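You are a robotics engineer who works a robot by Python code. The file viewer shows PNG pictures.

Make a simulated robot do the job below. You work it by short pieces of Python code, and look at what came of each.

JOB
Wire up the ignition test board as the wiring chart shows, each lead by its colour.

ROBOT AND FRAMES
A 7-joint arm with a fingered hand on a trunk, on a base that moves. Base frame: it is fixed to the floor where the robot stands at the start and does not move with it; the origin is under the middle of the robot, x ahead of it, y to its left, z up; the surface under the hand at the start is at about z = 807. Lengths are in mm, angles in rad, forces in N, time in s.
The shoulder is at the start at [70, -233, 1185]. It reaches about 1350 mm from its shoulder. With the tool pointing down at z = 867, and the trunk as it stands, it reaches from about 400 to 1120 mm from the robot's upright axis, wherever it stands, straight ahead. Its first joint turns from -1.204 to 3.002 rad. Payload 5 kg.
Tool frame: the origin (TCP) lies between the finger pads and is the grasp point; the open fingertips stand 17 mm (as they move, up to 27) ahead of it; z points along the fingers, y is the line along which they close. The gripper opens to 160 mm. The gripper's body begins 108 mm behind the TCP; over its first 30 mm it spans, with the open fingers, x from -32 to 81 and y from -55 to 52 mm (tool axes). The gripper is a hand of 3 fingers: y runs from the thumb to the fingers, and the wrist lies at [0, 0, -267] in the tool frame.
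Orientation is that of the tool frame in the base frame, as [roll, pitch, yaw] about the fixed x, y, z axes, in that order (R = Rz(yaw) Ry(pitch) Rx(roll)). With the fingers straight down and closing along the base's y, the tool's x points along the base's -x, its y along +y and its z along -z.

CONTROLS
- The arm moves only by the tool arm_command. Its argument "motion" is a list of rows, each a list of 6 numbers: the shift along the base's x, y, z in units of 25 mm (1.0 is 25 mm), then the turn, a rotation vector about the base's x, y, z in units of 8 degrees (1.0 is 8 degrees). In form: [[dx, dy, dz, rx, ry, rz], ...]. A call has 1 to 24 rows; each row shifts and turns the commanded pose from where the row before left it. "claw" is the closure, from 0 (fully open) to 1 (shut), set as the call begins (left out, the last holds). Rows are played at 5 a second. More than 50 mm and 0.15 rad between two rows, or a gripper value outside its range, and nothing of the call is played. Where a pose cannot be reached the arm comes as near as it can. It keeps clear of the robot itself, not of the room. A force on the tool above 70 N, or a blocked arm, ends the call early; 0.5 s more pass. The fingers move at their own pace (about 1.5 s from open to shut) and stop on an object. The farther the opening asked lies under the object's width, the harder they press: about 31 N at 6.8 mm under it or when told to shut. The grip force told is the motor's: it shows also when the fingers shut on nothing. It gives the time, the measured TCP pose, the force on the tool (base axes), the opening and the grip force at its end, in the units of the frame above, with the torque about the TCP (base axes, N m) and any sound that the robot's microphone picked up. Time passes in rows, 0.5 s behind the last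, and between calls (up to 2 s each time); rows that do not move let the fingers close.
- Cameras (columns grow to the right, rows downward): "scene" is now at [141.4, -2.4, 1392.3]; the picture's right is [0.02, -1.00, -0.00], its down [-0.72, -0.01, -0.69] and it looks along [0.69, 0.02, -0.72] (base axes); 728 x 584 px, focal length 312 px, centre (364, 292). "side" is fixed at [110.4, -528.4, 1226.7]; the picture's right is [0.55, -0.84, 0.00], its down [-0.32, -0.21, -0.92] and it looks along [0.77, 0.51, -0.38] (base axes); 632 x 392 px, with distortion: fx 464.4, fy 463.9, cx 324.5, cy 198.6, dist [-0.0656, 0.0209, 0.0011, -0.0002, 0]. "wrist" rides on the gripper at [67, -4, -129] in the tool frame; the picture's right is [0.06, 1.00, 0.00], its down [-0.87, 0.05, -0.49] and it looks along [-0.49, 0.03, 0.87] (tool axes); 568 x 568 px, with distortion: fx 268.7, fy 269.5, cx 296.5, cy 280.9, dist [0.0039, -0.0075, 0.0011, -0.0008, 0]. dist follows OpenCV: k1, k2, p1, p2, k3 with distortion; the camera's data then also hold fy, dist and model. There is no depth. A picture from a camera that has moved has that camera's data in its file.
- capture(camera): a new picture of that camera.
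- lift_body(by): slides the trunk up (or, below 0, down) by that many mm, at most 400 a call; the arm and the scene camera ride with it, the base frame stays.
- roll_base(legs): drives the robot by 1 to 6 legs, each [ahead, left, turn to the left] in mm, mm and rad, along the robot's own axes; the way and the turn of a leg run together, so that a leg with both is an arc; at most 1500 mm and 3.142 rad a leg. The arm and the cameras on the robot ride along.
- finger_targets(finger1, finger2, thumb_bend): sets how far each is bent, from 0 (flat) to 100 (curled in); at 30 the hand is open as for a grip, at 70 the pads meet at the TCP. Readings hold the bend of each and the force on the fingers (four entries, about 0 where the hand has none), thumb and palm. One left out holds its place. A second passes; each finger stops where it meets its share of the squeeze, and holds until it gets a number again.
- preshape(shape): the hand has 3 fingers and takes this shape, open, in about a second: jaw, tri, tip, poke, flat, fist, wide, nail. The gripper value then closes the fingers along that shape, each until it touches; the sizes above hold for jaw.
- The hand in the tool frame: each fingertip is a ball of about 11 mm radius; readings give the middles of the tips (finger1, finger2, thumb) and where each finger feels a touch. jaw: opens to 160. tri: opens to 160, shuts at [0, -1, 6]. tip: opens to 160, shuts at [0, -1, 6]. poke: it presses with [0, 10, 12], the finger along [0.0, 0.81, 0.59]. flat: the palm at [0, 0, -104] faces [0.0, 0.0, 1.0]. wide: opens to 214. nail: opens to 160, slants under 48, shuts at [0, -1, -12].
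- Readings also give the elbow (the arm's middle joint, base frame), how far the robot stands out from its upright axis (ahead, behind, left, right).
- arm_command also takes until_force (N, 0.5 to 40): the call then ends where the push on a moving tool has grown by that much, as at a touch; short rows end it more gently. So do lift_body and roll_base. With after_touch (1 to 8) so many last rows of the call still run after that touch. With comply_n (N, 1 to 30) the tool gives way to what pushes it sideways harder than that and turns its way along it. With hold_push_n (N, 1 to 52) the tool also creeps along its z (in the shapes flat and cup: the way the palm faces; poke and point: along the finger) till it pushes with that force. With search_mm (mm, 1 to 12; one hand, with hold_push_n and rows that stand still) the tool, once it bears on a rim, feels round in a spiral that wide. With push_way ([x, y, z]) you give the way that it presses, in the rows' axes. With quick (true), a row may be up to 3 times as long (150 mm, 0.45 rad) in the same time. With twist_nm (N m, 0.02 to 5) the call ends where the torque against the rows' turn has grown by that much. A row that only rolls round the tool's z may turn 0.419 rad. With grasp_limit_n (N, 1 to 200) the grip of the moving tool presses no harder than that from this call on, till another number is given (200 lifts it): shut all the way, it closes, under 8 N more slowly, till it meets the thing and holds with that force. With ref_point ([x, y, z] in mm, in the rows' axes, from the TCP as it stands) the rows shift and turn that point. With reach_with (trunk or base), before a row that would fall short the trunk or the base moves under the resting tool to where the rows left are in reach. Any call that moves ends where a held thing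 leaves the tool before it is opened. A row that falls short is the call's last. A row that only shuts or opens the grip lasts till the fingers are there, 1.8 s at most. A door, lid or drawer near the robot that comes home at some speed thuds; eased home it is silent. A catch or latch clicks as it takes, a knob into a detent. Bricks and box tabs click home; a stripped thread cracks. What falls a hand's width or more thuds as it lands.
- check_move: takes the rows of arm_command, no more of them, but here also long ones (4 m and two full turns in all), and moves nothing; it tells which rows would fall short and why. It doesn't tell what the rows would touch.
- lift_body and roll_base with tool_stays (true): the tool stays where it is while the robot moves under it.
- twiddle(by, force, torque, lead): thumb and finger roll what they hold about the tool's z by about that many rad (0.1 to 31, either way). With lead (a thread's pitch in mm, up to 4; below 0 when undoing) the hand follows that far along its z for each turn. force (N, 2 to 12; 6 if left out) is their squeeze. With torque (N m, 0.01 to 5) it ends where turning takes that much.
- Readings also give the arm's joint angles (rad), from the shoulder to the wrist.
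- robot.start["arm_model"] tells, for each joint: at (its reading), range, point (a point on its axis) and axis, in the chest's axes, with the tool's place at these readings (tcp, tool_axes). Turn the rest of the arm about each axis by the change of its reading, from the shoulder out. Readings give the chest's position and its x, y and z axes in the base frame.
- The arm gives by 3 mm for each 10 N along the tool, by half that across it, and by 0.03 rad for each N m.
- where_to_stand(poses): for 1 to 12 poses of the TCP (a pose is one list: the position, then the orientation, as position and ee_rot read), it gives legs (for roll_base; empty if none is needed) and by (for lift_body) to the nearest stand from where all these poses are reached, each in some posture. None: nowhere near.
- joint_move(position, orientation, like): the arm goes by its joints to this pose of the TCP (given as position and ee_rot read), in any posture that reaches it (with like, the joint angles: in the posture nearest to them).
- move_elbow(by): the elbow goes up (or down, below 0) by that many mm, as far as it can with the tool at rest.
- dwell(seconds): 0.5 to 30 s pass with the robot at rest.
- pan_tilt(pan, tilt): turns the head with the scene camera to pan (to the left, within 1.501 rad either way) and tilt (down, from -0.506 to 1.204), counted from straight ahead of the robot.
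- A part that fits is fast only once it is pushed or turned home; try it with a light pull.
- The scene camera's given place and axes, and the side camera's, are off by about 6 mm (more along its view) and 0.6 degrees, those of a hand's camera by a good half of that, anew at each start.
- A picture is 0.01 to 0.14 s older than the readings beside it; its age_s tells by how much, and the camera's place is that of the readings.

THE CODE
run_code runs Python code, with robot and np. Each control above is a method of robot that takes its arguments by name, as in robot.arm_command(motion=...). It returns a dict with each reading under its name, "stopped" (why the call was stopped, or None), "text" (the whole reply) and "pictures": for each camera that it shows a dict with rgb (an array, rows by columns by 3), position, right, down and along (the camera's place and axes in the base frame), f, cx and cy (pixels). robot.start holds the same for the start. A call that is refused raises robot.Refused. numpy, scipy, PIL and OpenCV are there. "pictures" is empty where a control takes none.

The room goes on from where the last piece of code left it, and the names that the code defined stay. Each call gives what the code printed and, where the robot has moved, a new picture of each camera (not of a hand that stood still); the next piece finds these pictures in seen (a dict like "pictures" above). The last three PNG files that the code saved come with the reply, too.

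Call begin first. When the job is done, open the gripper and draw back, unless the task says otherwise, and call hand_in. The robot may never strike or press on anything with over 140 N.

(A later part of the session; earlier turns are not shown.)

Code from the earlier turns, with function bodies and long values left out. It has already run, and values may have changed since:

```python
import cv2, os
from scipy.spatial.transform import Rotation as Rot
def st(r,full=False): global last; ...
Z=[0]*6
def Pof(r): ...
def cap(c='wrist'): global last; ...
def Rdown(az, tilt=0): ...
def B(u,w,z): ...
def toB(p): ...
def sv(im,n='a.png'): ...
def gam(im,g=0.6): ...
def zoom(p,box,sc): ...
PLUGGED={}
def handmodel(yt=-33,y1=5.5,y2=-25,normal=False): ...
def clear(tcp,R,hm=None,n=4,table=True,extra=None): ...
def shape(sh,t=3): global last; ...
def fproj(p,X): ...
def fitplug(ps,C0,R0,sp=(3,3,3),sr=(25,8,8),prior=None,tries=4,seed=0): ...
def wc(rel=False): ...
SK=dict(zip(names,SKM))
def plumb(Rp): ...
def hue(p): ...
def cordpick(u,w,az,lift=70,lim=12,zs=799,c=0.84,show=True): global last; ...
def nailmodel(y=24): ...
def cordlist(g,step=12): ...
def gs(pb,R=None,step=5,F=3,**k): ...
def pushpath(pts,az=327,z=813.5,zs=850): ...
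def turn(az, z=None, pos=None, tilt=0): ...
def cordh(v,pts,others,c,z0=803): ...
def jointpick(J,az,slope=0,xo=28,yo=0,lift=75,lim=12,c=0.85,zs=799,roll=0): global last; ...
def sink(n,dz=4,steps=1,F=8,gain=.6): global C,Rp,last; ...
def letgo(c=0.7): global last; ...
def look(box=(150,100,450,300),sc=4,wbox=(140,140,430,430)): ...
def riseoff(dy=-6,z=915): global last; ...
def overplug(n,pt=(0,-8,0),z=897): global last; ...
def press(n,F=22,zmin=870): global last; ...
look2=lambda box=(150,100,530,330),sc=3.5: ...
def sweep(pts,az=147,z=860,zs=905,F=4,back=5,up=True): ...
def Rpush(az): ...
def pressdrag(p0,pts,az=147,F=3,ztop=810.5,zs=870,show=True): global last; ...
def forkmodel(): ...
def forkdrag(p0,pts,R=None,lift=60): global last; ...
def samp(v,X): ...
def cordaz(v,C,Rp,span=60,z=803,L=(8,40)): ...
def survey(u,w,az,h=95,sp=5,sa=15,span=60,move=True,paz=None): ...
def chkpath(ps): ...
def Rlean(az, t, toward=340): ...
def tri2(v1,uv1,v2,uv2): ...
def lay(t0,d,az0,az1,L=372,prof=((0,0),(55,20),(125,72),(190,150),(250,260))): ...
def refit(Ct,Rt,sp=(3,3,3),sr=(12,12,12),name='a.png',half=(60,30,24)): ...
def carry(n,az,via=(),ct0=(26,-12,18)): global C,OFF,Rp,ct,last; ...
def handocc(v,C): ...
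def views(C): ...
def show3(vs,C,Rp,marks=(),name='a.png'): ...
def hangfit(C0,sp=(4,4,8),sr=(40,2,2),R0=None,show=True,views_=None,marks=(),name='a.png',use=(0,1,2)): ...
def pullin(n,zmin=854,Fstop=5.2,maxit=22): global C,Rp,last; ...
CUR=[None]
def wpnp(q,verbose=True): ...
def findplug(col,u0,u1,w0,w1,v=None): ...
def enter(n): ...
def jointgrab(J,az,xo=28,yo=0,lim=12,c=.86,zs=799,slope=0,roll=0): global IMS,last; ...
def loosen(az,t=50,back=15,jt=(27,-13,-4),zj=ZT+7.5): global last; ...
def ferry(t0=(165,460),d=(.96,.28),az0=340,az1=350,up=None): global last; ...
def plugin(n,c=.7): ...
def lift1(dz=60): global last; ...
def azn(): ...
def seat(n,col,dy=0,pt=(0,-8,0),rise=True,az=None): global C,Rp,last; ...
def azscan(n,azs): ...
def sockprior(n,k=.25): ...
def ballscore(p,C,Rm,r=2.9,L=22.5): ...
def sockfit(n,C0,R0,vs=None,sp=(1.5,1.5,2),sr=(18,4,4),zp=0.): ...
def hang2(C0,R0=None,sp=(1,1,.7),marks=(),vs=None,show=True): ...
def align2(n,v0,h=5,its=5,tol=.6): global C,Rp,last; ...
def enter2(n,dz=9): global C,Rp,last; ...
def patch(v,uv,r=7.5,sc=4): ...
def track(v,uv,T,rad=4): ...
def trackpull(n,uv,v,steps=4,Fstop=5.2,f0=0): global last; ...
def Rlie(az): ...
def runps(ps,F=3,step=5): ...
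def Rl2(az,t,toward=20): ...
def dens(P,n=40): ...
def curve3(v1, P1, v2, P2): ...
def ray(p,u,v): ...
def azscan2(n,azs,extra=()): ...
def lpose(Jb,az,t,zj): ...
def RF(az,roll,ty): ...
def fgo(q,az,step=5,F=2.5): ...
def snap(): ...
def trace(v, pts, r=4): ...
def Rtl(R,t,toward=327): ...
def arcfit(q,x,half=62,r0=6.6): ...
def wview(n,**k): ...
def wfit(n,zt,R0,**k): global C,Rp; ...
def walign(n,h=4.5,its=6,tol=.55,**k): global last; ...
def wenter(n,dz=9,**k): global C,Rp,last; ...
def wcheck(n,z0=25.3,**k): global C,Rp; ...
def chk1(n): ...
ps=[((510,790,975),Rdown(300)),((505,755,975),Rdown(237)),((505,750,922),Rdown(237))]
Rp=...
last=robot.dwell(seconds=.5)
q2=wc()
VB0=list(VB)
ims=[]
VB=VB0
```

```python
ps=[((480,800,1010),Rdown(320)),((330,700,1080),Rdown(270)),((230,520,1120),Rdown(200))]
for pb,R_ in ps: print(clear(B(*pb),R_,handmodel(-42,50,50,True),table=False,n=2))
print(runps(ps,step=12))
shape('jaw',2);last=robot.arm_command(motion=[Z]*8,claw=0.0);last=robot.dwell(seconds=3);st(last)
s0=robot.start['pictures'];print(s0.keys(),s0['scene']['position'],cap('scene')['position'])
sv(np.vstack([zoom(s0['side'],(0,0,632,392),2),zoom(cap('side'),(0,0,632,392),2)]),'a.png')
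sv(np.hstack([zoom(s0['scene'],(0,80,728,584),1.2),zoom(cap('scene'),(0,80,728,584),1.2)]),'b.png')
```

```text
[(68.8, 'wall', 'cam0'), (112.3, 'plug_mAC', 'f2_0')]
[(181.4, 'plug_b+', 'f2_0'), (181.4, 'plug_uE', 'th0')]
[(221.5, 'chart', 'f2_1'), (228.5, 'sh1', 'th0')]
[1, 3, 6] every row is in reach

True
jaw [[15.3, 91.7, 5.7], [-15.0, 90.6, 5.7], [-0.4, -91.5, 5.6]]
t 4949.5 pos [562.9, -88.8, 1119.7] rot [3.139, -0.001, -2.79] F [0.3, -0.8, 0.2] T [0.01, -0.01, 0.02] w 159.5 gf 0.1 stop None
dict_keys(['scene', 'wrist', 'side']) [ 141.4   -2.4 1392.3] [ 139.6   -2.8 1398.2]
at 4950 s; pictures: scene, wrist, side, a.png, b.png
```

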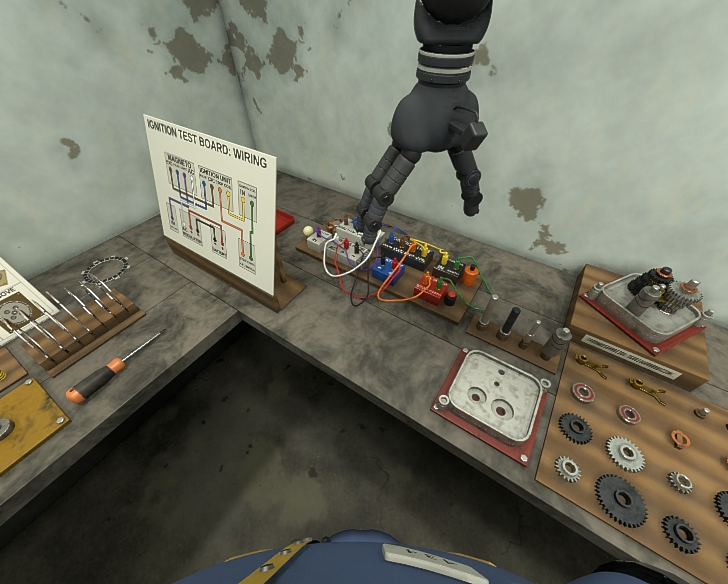

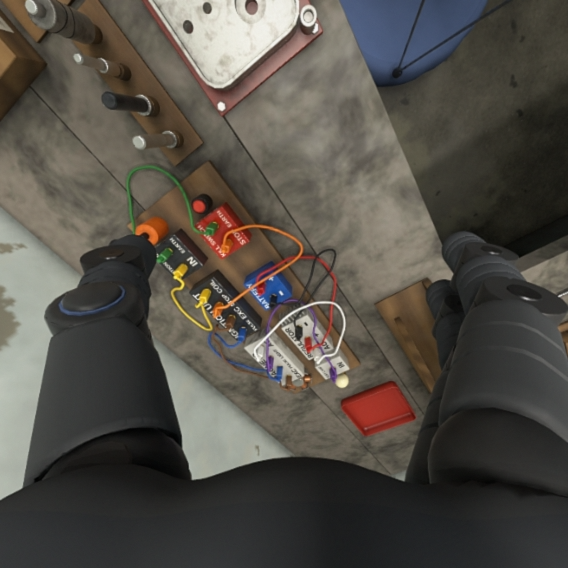

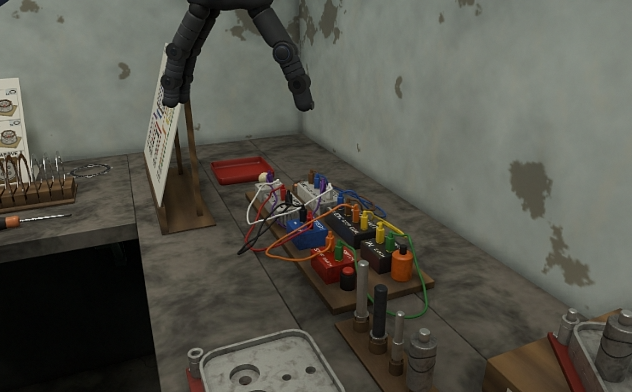

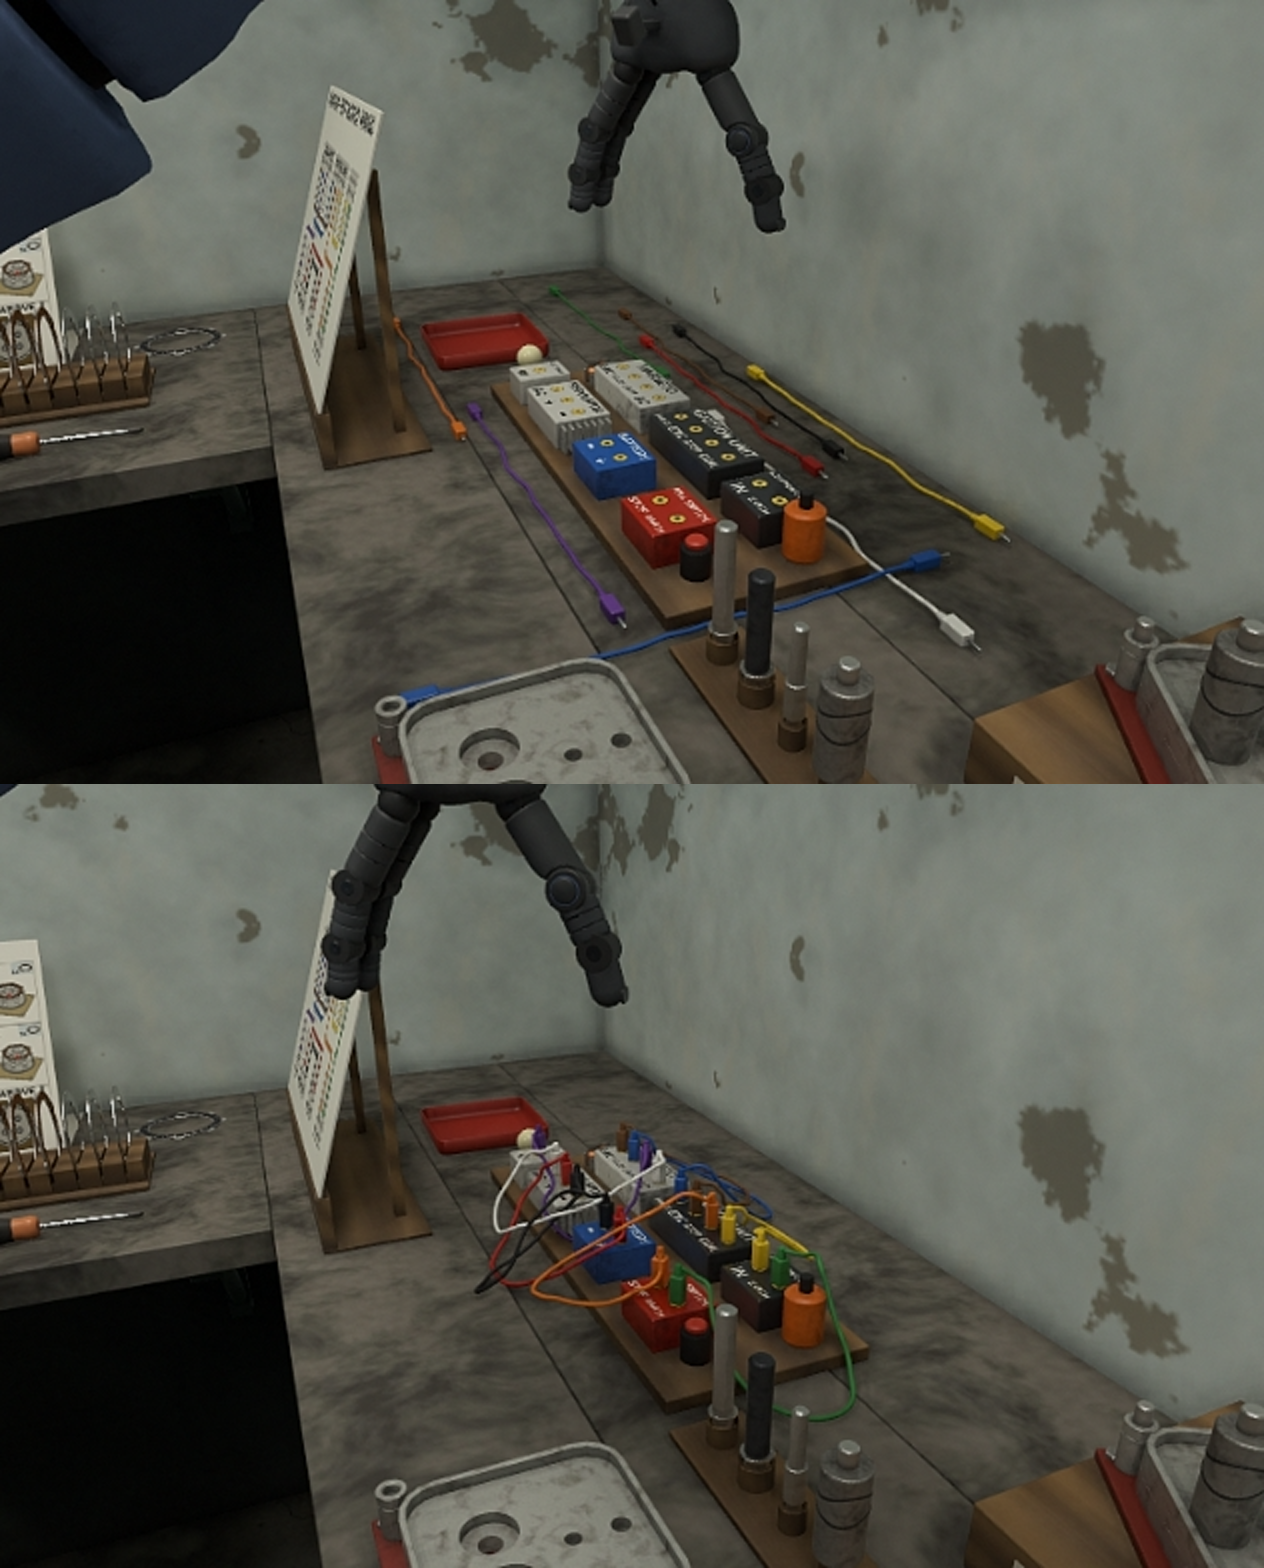

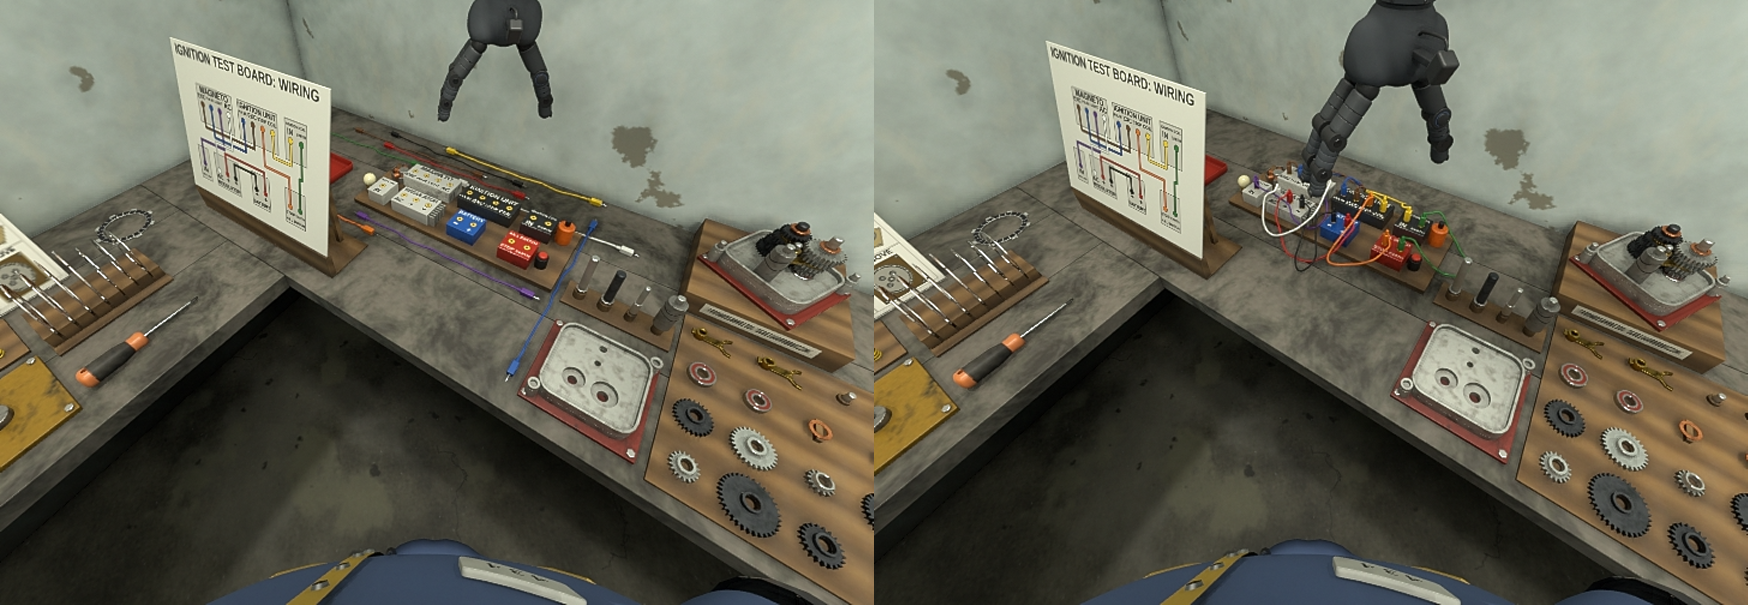

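Request:
hand_in()

```text
Handed in.
```

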